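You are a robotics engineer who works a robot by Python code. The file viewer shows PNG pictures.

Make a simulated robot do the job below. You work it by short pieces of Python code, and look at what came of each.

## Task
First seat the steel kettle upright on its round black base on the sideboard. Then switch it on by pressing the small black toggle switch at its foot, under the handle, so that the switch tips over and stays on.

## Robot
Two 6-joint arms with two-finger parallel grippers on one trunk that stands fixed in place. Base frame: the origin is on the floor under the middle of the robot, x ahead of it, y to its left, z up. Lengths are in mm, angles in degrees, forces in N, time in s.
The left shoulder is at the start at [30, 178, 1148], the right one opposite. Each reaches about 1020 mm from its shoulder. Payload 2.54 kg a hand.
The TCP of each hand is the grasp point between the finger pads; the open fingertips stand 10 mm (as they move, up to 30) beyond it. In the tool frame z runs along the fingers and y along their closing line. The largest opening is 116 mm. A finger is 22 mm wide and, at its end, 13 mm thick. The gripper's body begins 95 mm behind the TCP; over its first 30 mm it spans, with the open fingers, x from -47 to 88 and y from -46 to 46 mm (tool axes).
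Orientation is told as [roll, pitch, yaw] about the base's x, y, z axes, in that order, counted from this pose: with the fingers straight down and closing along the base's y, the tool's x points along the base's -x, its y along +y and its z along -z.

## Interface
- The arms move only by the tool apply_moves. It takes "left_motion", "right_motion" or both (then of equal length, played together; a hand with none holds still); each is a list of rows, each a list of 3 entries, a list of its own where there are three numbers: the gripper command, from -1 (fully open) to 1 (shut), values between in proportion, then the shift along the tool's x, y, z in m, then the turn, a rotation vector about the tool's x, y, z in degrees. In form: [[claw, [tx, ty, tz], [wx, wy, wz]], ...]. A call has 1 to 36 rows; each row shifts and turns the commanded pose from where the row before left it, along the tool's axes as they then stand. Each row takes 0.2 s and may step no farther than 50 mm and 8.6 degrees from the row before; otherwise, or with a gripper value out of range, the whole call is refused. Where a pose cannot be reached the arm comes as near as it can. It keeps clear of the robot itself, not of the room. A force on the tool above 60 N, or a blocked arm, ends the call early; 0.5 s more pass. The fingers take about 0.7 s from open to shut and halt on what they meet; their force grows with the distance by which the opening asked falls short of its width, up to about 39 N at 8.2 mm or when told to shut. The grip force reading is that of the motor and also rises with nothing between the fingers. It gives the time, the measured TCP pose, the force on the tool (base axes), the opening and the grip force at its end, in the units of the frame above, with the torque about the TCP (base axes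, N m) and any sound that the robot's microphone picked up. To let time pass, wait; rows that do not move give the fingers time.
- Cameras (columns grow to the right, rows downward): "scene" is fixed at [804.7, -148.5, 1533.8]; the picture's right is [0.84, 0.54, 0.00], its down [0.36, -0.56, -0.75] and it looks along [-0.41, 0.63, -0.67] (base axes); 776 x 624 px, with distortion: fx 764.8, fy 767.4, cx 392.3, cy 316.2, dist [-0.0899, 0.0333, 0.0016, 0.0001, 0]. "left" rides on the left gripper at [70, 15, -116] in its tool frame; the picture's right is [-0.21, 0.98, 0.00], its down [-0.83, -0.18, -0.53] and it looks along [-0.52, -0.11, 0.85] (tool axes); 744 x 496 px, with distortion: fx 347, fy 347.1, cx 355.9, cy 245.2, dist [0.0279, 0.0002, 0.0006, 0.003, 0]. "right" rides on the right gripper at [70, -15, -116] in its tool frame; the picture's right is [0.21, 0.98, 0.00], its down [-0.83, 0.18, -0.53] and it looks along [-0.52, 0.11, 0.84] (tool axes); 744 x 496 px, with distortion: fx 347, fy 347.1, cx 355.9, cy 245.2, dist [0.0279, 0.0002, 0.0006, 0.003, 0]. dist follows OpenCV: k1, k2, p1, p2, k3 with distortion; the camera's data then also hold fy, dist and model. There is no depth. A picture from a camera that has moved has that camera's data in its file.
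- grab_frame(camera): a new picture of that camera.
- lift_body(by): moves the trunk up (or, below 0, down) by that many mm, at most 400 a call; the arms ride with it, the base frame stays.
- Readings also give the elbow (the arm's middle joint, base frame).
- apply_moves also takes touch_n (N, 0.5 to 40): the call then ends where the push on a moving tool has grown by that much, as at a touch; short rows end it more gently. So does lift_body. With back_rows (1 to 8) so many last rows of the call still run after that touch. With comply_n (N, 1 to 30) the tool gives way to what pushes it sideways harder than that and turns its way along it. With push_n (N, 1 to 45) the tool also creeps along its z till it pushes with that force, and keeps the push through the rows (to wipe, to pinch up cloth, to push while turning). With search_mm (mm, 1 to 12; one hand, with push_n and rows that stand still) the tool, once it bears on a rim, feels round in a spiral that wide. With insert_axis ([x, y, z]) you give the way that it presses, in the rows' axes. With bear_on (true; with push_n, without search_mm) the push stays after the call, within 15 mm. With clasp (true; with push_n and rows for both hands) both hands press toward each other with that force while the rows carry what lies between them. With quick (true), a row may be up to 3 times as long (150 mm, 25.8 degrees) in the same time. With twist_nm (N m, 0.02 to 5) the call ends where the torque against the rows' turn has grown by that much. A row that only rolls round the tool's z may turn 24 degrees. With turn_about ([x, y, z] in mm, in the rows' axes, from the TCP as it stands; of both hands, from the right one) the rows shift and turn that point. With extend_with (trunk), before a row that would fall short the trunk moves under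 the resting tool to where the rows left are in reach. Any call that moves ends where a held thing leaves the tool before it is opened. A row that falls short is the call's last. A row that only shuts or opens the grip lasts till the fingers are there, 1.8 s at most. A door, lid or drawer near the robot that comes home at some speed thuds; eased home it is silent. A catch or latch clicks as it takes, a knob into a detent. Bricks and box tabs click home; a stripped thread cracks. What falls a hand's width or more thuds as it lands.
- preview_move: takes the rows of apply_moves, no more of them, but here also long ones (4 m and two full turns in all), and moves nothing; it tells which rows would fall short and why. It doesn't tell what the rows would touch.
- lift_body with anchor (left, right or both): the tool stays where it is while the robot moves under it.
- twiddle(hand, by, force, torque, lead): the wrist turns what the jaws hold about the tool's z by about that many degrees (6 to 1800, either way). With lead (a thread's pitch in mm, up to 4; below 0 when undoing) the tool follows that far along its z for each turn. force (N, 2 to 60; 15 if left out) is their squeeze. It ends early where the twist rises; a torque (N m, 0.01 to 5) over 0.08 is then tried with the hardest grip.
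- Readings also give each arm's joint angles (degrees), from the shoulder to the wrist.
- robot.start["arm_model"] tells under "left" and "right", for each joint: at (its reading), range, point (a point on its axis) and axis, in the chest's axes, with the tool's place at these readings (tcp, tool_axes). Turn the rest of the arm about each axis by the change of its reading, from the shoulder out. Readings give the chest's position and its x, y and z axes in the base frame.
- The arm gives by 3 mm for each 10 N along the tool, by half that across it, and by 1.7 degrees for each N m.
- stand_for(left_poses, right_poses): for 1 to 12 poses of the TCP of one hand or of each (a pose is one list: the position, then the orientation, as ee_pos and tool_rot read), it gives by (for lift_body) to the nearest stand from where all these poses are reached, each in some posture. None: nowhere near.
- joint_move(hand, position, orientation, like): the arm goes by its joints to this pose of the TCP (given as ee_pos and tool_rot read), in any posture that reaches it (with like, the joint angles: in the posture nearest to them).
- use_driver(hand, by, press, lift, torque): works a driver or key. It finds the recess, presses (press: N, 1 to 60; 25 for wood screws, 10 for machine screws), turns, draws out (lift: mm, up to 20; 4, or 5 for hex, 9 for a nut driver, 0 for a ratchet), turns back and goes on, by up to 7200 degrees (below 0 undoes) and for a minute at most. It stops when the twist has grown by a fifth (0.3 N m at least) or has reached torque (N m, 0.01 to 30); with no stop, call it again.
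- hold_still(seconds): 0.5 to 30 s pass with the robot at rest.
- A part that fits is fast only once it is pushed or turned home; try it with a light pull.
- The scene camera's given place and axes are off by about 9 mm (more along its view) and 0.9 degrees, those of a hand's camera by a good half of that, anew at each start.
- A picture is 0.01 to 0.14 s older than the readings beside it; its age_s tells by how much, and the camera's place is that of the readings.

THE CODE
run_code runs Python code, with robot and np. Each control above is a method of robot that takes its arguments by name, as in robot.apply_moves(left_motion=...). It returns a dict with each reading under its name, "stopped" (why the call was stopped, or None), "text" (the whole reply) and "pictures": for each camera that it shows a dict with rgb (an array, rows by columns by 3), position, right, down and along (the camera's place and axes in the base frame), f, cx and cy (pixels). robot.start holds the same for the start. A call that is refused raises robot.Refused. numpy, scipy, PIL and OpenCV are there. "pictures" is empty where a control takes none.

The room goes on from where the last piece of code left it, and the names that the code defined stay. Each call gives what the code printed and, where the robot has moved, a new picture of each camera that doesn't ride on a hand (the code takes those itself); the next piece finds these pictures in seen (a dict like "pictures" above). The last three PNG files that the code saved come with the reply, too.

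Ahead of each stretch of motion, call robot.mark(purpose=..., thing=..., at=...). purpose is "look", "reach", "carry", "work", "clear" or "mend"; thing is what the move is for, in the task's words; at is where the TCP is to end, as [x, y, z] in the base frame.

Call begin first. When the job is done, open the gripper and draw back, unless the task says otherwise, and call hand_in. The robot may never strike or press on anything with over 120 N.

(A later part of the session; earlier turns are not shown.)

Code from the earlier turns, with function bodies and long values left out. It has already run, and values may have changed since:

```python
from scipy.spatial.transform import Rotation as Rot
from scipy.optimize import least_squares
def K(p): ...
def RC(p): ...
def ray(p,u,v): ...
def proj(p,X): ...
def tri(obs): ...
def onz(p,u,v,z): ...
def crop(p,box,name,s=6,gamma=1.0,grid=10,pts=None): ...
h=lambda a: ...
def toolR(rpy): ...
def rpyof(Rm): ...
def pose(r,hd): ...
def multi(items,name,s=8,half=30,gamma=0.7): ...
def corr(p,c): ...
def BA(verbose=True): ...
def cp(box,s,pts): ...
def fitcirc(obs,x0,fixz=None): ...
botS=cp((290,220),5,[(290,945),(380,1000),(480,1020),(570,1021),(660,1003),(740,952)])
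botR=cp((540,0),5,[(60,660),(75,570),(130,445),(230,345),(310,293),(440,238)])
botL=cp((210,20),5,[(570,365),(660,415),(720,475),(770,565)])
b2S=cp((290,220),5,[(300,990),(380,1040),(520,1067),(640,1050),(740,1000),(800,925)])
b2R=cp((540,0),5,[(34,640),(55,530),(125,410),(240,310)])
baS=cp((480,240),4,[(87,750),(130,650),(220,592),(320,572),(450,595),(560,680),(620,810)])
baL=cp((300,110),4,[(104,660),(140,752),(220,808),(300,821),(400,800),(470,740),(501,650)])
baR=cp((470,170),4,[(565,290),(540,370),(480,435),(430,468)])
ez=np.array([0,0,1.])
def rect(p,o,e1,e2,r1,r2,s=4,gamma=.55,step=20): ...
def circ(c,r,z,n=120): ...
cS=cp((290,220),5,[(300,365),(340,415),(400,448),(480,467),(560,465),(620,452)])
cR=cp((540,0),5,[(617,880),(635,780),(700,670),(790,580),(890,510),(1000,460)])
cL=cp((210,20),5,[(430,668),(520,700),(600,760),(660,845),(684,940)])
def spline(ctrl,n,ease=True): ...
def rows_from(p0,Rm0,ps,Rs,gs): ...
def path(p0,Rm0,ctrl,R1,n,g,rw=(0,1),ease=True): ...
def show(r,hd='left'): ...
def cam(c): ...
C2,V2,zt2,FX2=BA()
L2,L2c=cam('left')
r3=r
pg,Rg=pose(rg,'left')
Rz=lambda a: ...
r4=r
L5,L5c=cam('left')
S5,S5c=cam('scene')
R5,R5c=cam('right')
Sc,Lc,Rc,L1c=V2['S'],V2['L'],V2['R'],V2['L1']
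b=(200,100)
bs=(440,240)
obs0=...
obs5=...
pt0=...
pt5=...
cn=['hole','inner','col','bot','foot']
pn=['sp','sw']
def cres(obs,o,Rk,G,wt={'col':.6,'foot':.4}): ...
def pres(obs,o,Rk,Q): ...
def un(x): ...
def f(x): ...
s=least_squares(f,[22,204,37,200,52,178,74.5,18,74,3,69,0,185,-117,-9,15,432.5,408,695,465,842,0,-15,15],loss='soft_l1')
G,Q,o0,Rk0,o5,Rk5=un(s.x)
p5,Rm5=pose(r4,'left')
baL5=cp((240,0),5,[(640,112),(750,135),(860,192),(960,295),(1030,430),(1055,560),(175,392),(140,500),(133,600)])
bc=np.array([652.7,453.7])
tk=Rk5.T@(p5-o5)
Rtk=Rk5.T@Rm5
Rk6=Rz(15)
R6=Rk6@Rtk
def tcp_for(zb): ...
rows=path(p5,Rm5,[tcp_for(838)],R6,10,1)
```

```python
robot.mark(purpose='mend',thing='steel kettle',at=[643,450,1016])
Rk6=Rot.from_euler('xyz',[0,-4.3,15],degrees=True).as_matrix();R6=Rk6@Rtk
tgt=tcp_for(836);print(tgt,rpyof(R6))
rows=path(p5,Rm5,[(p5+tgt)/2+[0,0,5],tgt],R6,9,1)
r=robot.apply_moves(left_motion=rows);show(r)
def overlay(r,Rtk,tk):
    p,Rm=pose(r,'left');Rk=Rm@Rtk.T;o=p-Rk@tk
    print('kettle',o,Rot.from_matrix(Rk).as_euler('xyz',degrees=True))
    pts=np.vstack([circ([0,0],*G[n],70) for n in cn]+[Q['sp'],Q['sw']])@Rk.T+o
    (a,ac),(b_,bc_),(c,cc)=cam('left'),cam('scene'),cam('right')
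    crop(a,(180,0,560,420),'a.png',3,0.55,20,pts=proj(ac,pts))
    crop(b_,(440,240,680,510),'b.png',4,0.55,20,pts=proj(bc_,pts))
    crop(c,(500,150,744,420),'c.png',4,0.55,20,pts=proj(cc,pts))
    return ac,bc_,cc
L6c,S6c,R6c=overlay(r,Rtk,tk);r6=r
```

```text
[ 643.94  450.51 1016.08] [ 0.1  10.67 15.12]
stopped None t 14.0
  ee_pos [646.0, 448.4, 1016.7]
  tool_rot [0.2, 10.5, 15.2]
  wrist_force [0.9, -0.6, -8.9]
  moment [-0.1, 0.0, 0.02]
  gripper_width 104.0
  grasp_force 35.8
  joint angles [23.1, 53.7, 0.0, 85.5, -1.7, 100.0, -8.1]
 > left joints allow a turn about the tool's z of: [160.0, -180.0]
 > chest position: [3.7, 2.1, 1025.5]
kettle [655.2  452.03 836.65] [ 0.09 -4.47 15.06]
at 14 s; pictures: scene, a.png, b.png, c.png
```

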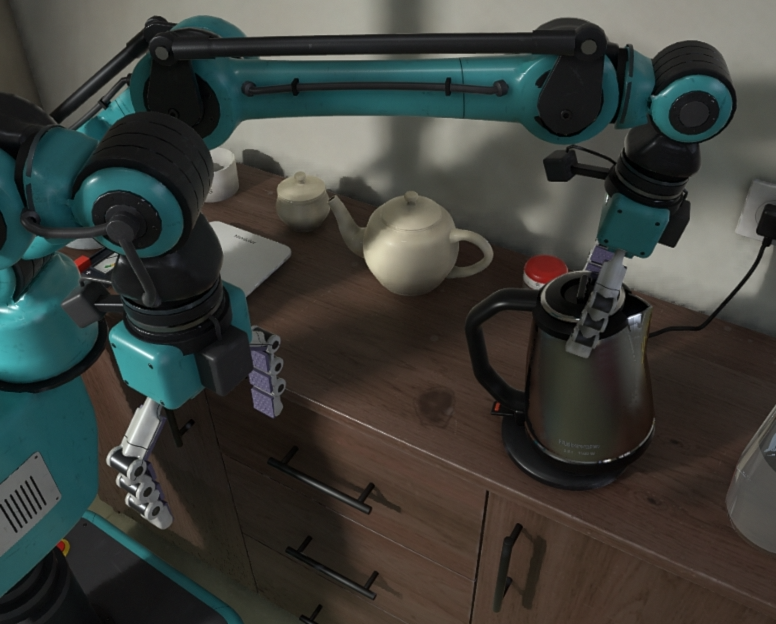

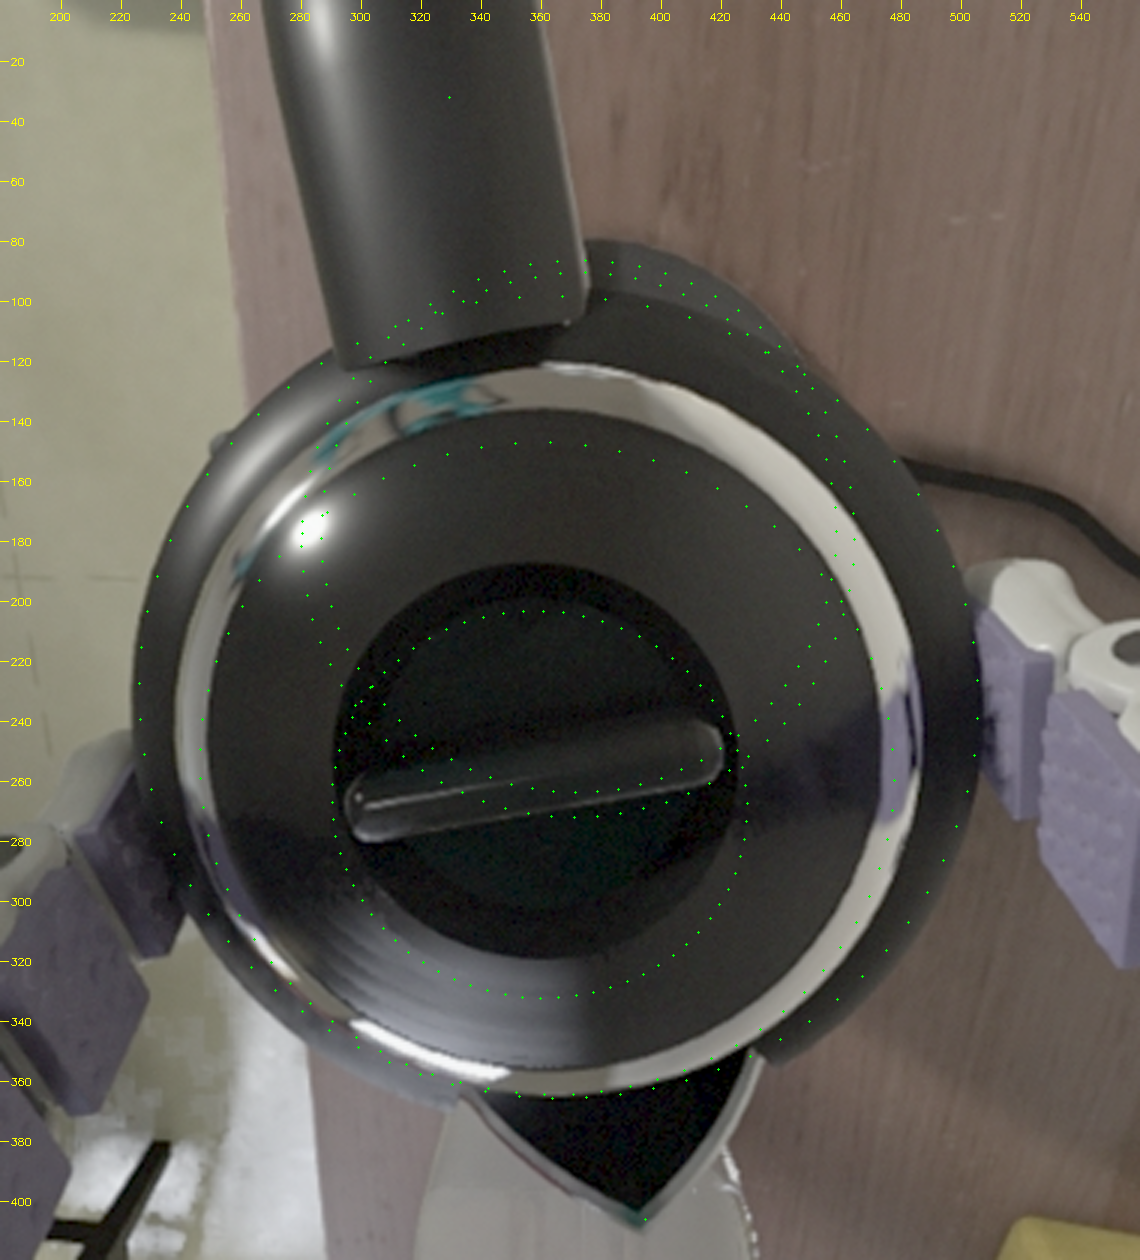

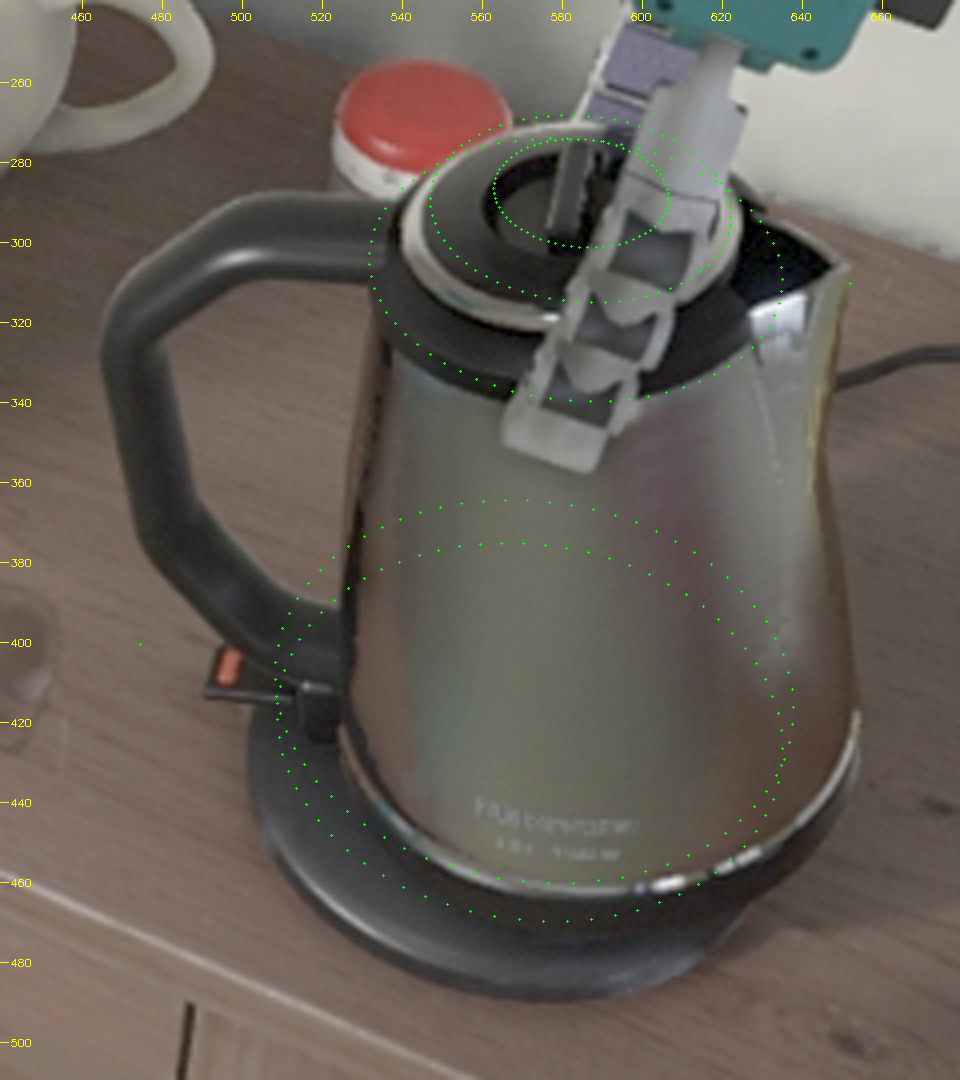

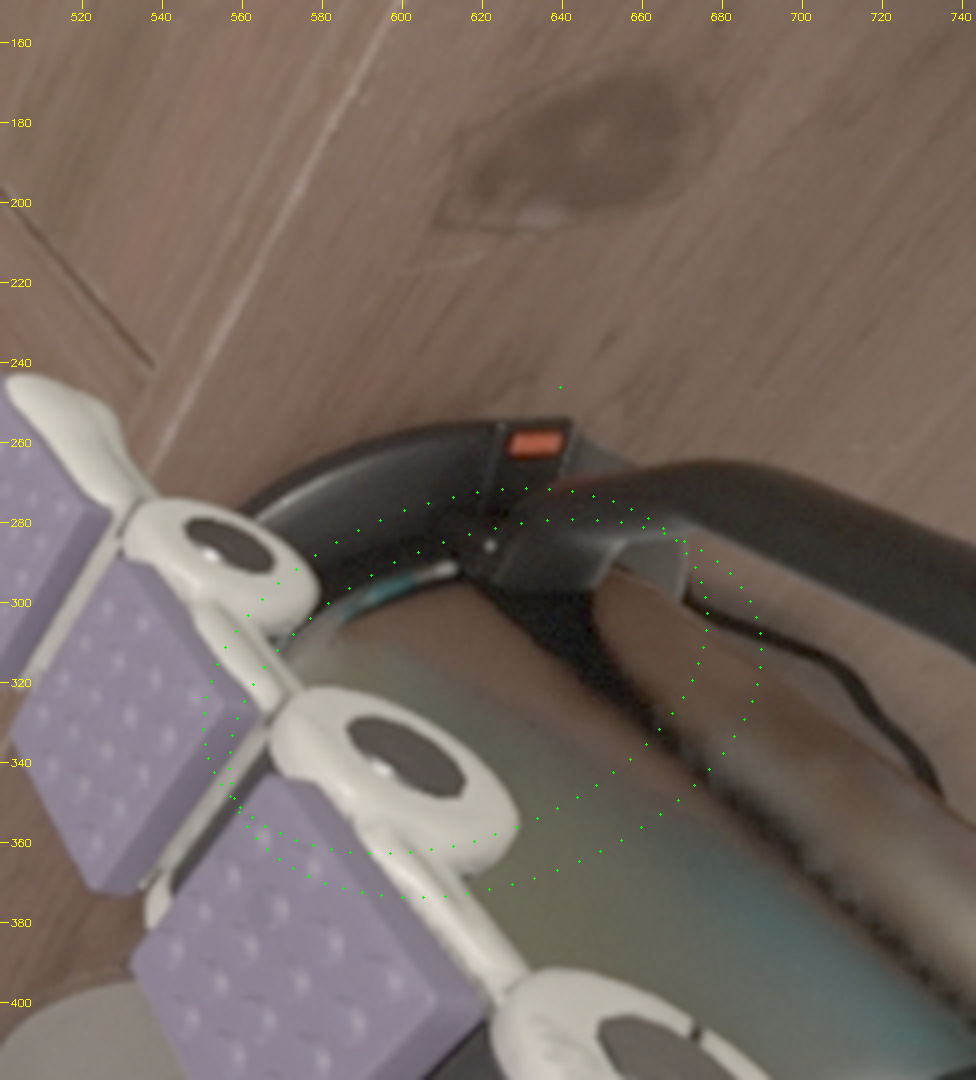

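```python
bl=(180,0)
obs6=[('hole',L6c,cp(bl,3,[(333,750),(390,620),(535,562),(670,612),(738,765),(540,959),(420,922)])),
('inner',L6c,cp(bl,3,[(207,720),(270,540),(400,438),(540,408),(680,432),(800,525),(865,640),(882,780),(840,915),(740,1018),(560,1070)])),
('inner',S6c,cp(bs,4,[(422,220),(450,275),(530,310)])),
('col',S6c,cp(bs,4,[(400,355),(450,386),(500,400),(640,397),(700,370)])),
('bot',S6c,cp(bs,4,[(345,745),(410,835),(500,880),(600,892),(668,883),(745,857),(825,790)])),
('bot',R6c,cp((500,150),4,[(345,605),(400,582),(447,568)])),
('foot',S6c,cp(bs,4,[(760,900),(810,860),(845,812)]))]
pt6=[('sp',S6c,cp(bs,4,[(849,266)])[0]),('sp',L6c,cp(bl,3,[(641,1230)])[0]),('sw',S6c,cp(bs,4,[(204,692)])[0]),('sw',R6c,cp((500,150),4,[(501,424)])[0])]
def fitpose(obs,pt,r,x0):
    def f(x):
        Rk=Rot.from_euler('xyz',x[3:],degrees=True).as_matrix()
        return np.array(cres(obs,x[:3],Rk,G)+pres(pt,x[:3],Rk,Q))
    s=least_squares(f,x0,loss='soft_l1');o=s.x[:3];Rk=Rot.from_euler('xyz',s.x[3:],degrees=True).as_matrix()
    p,Rm=pose(r,'left')
    print(s.x,np.sqrt(np.mean(s.fun**2)),np.abs(s.fun).max())
    print('tcp in kettle',Rk.T@(p-o),'tip in kettle',Rk.T@(p+Rm[:,2]*9-o),'pin in kettle',Rk.T@(FX2['pin']-o),'lowest',o+Rk@[-72,0,0],'switch',o+Rk@Q['sw'])
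    return o,Rk
o6,Rk6=fitpose(obs6,pt6,r6,[675,460,838,0,-12,15])
print('tips earlier',Rk0.T@(pg+Rg[:,2]*9-o0),Rk5.T@(p5+Rm5[:,2]*9-o5))
print(r6['text']);print(r4['right_wrist_force'],r3['right_wrist_force'])
```

```text
[674.94 459.05 836.69   0.48 -11.54  15.38] 0.6345773201852384 1.7142645531506417
tcp in kettle [  5.9   -1.07 182.54] tip in kettle [  2.52  -1.1  174.19] pin in kettle [-23.75   0.42  -3.95] lowest [606.92 440.34 822.29] switch [565.02 419.57 826.91]
tips earlier [ -0.11  -1.   169.4 ] [  1.91  -0.8  171.57]
t: 14.0
left_ee_pos: [646.0, 448.4, 1016.7]
left_tool_rot: [0.2, 10.5, 15.2]
left_wrist_force: [0.9, -0.6, -8.9]
left_moment: [-0.1, 0.0, 0.02]
left_gripper_width: 104.0
left_grasp_force: 35.8
left_joint angles: [23.1, 53.7, 0.0, 85.5, -1.7, 100.0, -8.1]
left_elbow: [291.8, 288.8, 1235.8]
right_ee_pos: [477.0, 77.7, 1055.0]
right_tool_rot: [-0.1, 0.1, 0.0]
right_wrist_force: [-0.5, 0.2, 0.4]
right_moment: [-0.02, -0.01, -0.03]
right_gripper_width: 115.9
right_grasp_force: 0.1
right_joint angles: [-29.9, 14.9, 0.0, 101.5, -0.1, 89.9, 29.9]
right_elbow: [110.3, -131.0, 1369.3]
left joints allow a turn about the tool's z of: [160.0, -180.0]
trunk travel left (down, up): [-75.0, 465.0]
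chest position: [3.7, 2.1, 1025.5]
chest axes: [[1.0, 0.0, -0.0042], [0.0, 1.0, -0.0021], [0.0042, 0.0021, 1.0]]
[0.1, -0.3, 0.0] [0.8, -0.4, -0.6]
at 14 s; pictures: none, as the robot has not moved
```

```python
robot.mark(purpose='carry',thing='steel kettle',at=[658,454,996])
p,Rm=pose(r,'left')
rows=path(p,Rm,[p+[-14,-3.4,1],p+[-23.3,-5.7,-2]],Rm,7,1)
r=robot.apply_moves(left_motion=rows);show(r)
p6,Rm6=pose(r6,'left')
L7c,S7c,R7c=overlay(r,Rk6.T@Rm6,Rk6.T@(p6-o6));r7=r
```

```text
stopped None t 16.5
  ee_pos [621.4, 445.4, 1015.5]
  tool_rot [0.2, 10.5, 15.2]
  wrist_force [-0.3, 0.4, -10.5]
  moment [-0.03, 0.05, 0.01]
  gripper_width 104.0
  grasp_force 35.3
  joint angles [23.5, 47.3, 0.0, 91.0, -1.8, 100.0, -8.5]
 > left joints allow a turn about the tool's z of: [160.0, -180.0]
 > chest position: [3.6, 2.2, 1025.4]
kettle [650.34 456.05 835.49] [  0.48 -11.54  15.38]
at 16 s; pictures: scene, a.png, b.png, c.png
```

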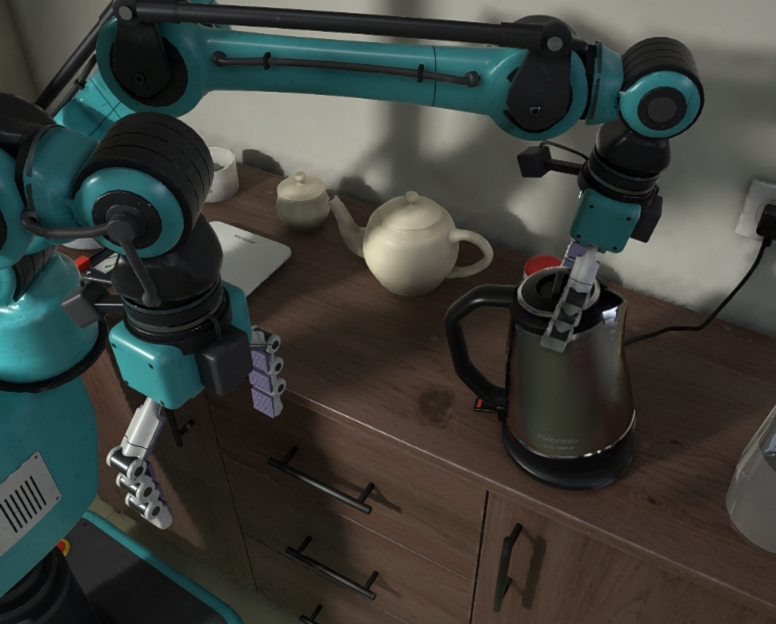

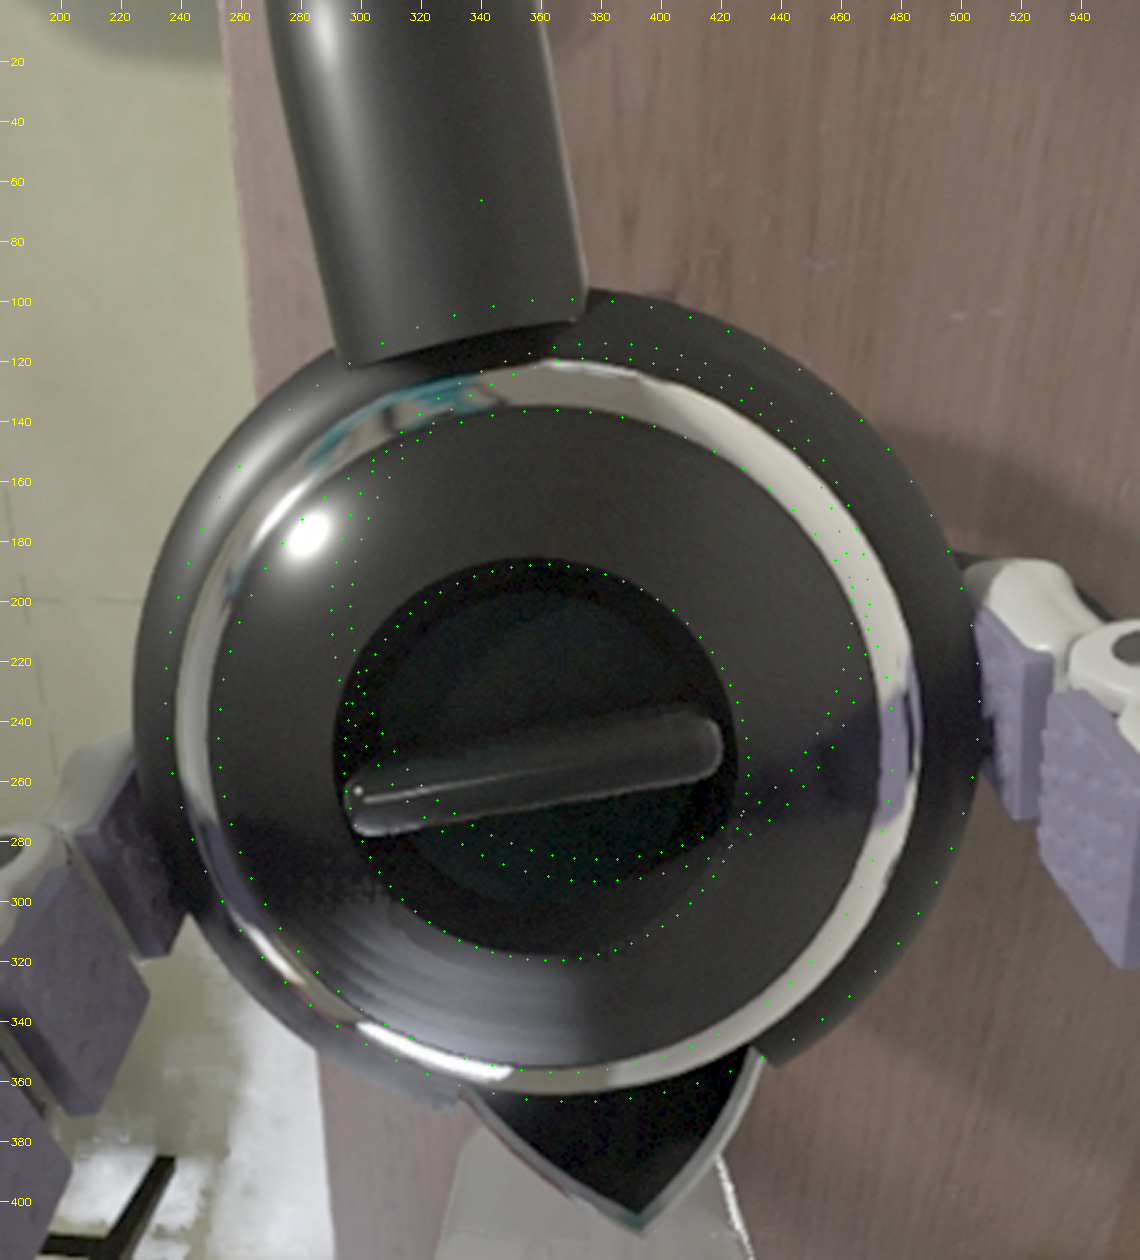

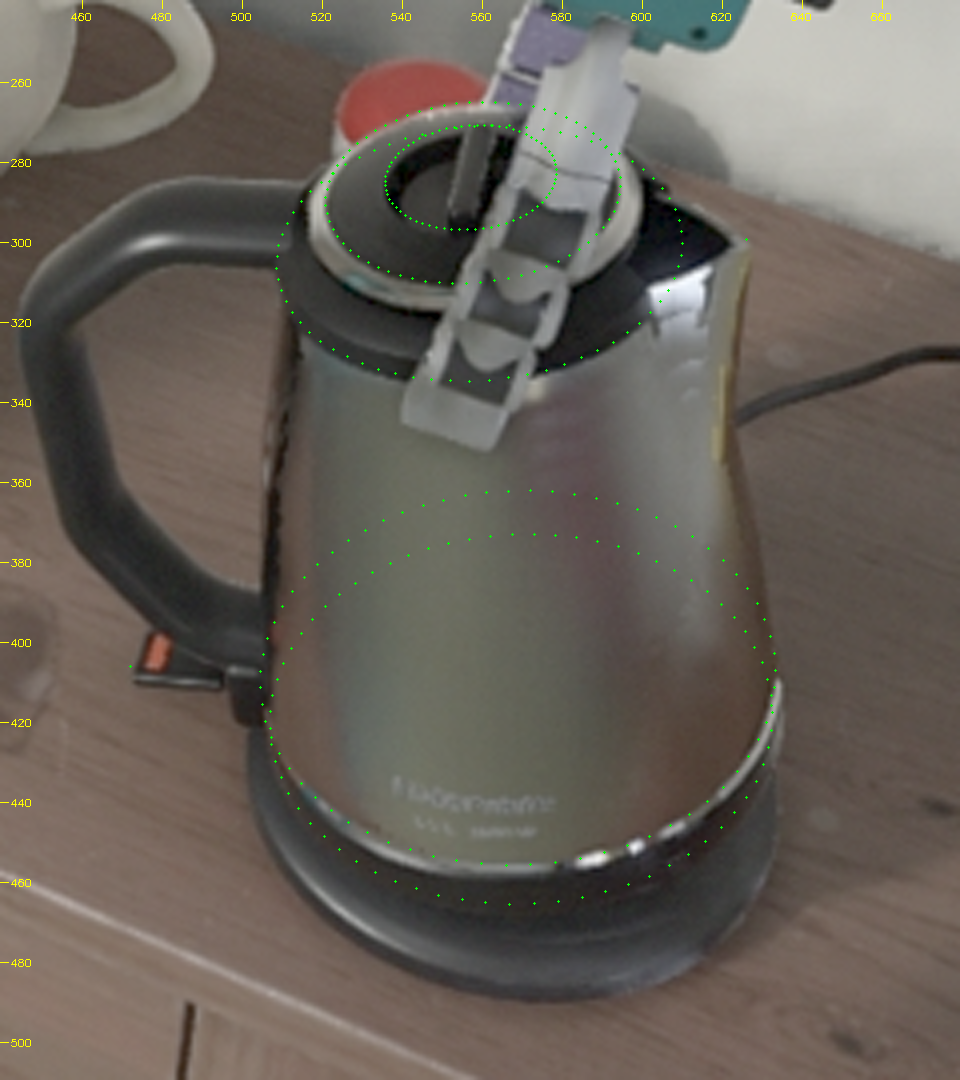

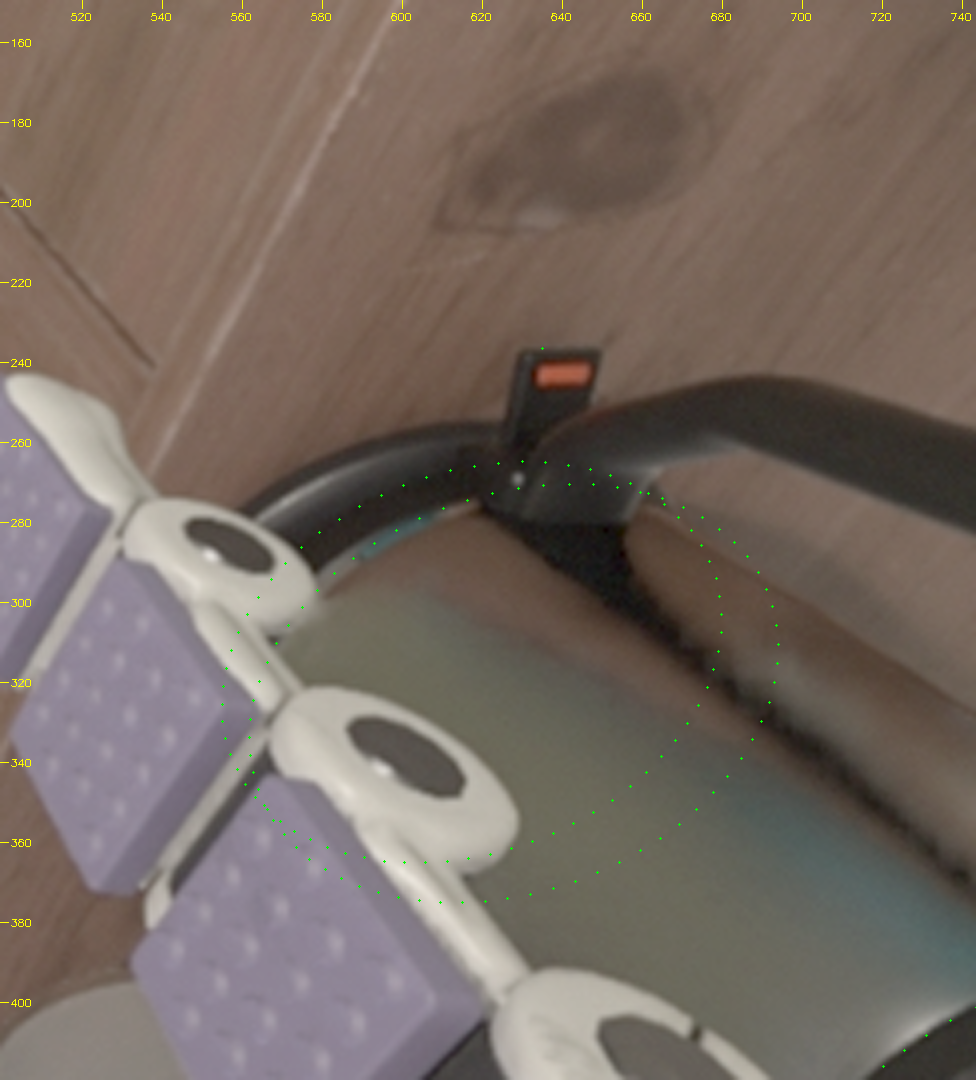

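```python
obs7=[('hole',L7c,cp(bl,3,[(333,748),(535,556),(738,762),(540,953)])),
('inner',L7c,cp(bl,3,[(208,720),(540,405),(881,780),(560,1068)])),
('col',S7c,cp(bs,4,[(310,338),(355,368),(410,384),(560,376),(610,352)])),
('bot',S7c,cp(bs,4,[(275,745),(335,818),(410,857),(510,869),(592,860),(636,847),(680,823),(740,773)])),
('bot',R7c,cp((500,150),4,[(335,572),(395,533),(440,514),(472,504)]))]
pt7=[('sp',S7c,cp(bs,4,[(746,240)])[0]),('sp',L7c,cp(bl,3,[(641,1232)])[0])]
o7,Rk7=fitpose(obs7,pt7,r7,[652,455,835,0,-12,15])
def swk(Sv,Rv,a,b_,o,Rk):
    X,e=tri([(Sv,*cp(bs,4,[a])[0]),(Rv,*cp((500,150),4,[b_])[0])]);return X,Rk.T@(X-o),e
print('lamp5',swk(S5c,R5c,(284,668),(531,488),o5,Rk5))
print('lamp6',swk(S6c,R6c,(229,666),(536,443),o6,Rk6))
print('lamp7',swk(S7c,R7c,(158,652),(563,374),o7,Rk7))
print('base from S/R only',fitcirc([(S7c,baS),(Rc,baR)],[650,455,815,80],814))
```

```text
[652.45 455.73 835.57   0.69 -12.25  15.12] 0.6875213629720601 1.5394028933818318
tcp in kettle [  6.24   0.32 182.77] tip in kettle [  2.76   0.25 174.47] pin in kettle [-1.49 -2.4  -7.33] lowest [584.52 437.38 820.3 ] switch [542.5  416.74 824.32]
lamp5 (array([582.44, 437.09, 831.13]), array([-109.89,   -0.78,   16.83]), [0.4, 0.4])
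lamp6 (array([567.8 , 428.93, 830.87]), array([-110.21,   -0.49,   16.57]), [0.3, 0.3])
lamp7 (array([545.93, 424.14, 828.66]), array([-110.01,   -2.51,   16.83]), [0.3, 0.3])
base from S/R only (array([653.98, 453.76, 813.9 ,  79.78]), np.float64(2.328566162173942))
at 16 s; pictures: none, as the robot has not moved
```

```python
p,Rm=pose(r,'left')
ps=np.array([p+[-0.8,-1.2,-1.5*i] for i in range(1,8)])
r=robot.apply_moves(left_motion=rows_from(p,Rm,ps,[Rm]*7,1),touch_n=2.5);show(r)
p7,Rm7=pose(r7,'left')
L8c,S8c,R8c=overlay(r,Rk7.T@Rm7,Rk7.T@(p7-o7));r8=r
```

```text
stopped stopped in row 4 (left hand): the force on the tool changed by as much as was asked; the commanded pose now lies on the row's line, as far along as the tool got t 17.7
  ee_pos [620.2, 443.6, 1013.8]
  tool_rot [0.2, 10.5, 15.2]
  wrist_force [-0.8, 0.2, -11.4]
  moment [0.02, 0.06, 0.0]
  gripper_width 104.0
  grasp_force 35.3
  joint angles [23.5, 47.1, 0.0, 91.6, -1.8, 100.0, -8.4]
 > left joints allow a turn about the tool's z of: [160.0, -180.0]
 > chest position: [3.6, 2.2, 1025.4]
 > stopped in row 4 (left hand): the force on the tool changed by as much as was asked; the commanded pose now lies on the row's line, as far along as the tool got
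kettle [651.25 453.93 833.87] [  0.69 -12.25  15.12]
at 18 s; pictures: scene, a.png, b.png, c.png
```

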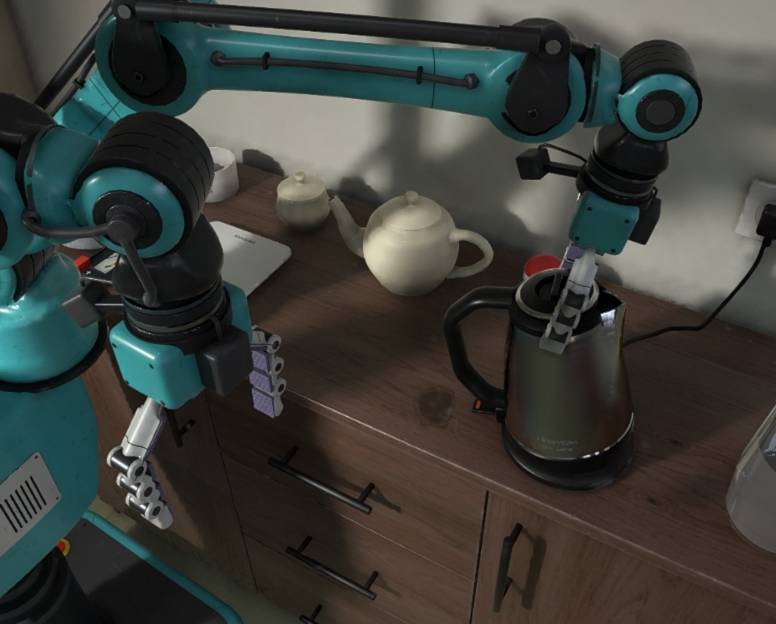

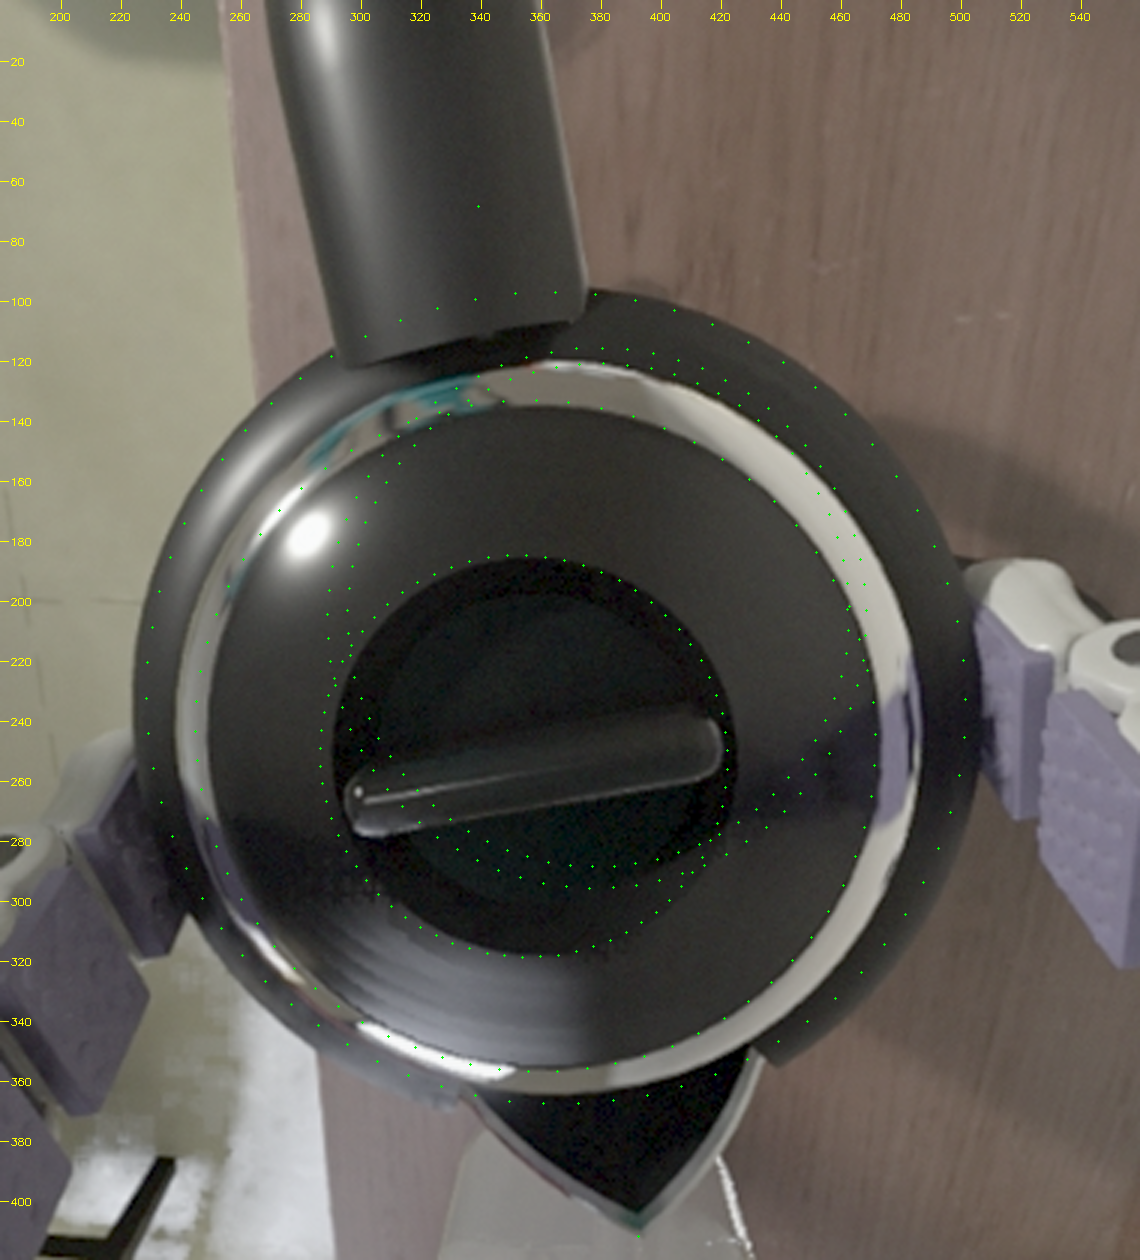

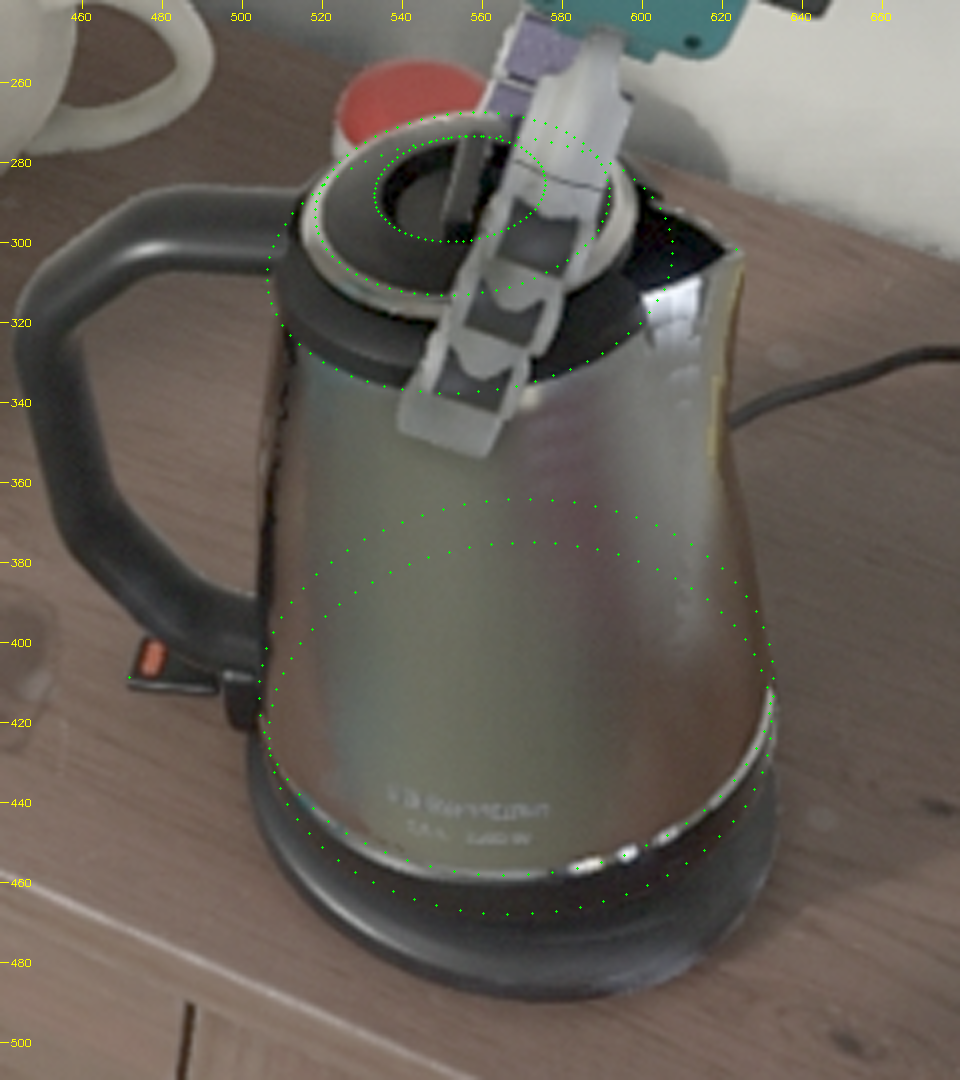

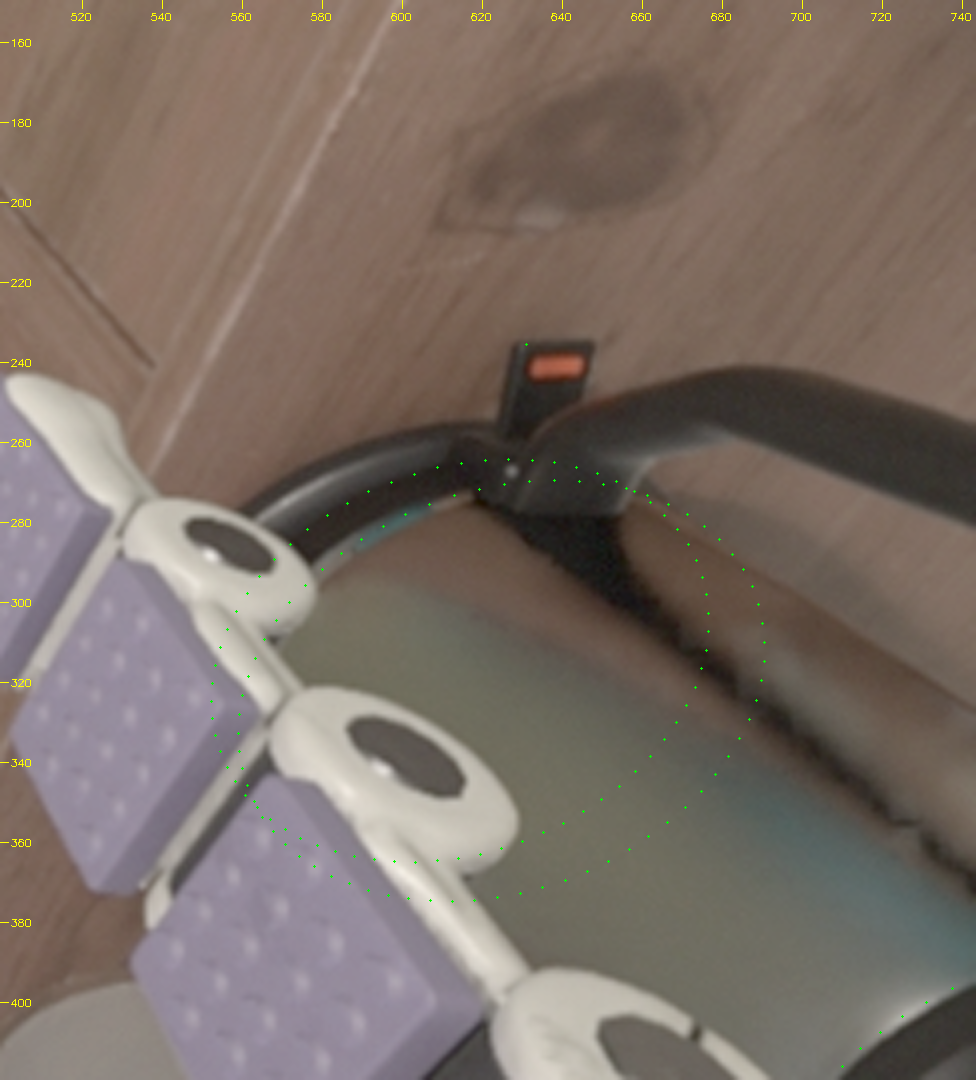

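```python
p,Rm=pose(r,'left')
hd=Rz(15)[:,0]
def off(th):
    a=np.radians(th);return hd*(75.8*np.cos(a)-175*np.sin(a))+ez*(75.8*np.sin(a)+175*np.cos(a))
w=np.linspace(0,1,12)[1:];w2=w*w*(3-2*w)
ps=np.array([p+off(12.25*(1-a))-off(12.25)-ez*2.2*min(1,b_*5) for a,b_ in zip(w2,w)])
r=robot.apply_moves(left_motion=rows_from(p,Rm,ps,[Rm]*len(ps),1),touch_n=15);show(r)
def overlay2(o,Rk):
    pts=np.vstack([circ([0,0],*G[n],70) for n in cn]+[Q['sp'],Q['sw']])@Rk.T+o
    (a,ac),(b_,bc_),(c,cc)=cam('left'),cam('scene'),cam('right')
    crop(a,(180,0,560,420),'a.png',3,0.55,20,pts=proj(ac,pts))
    crop(b_,(440,240,680,510),'b.png',4,0.55,20,pts=proj(bc_,pts))
    crop(c,(500,150,744,420),'c.png',4,0.55,20,pts=proj(cc,pts))
    return ac,bc_,cc
L9c,S9c,R9c=overlay2(np.array([653,453.7,817.5]),Rz(15));r9=r
```

```text
stopped None t 20.3
  ee_pos [655.8, 452.3, 999.8]
  tool_rot [0.3, 10.6, 15.1]
  wrist_force [-1.9, 1.6, -0.8]
  moment [-0.04, 0.08, -0.06]
  gripper_width 104.0
  grasp_force 35.5
  joint angles [23.0, 57.5, 0.0, 85.2, -1.7, 100.2, -8.0]
 > left joints allow a turn about the tool's z of: [160.0, -180.0]
 > chest position: [3.2, 1.5, 1024.6]
at 20 s; pictures: scene, a.png, b.png, c.png
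```

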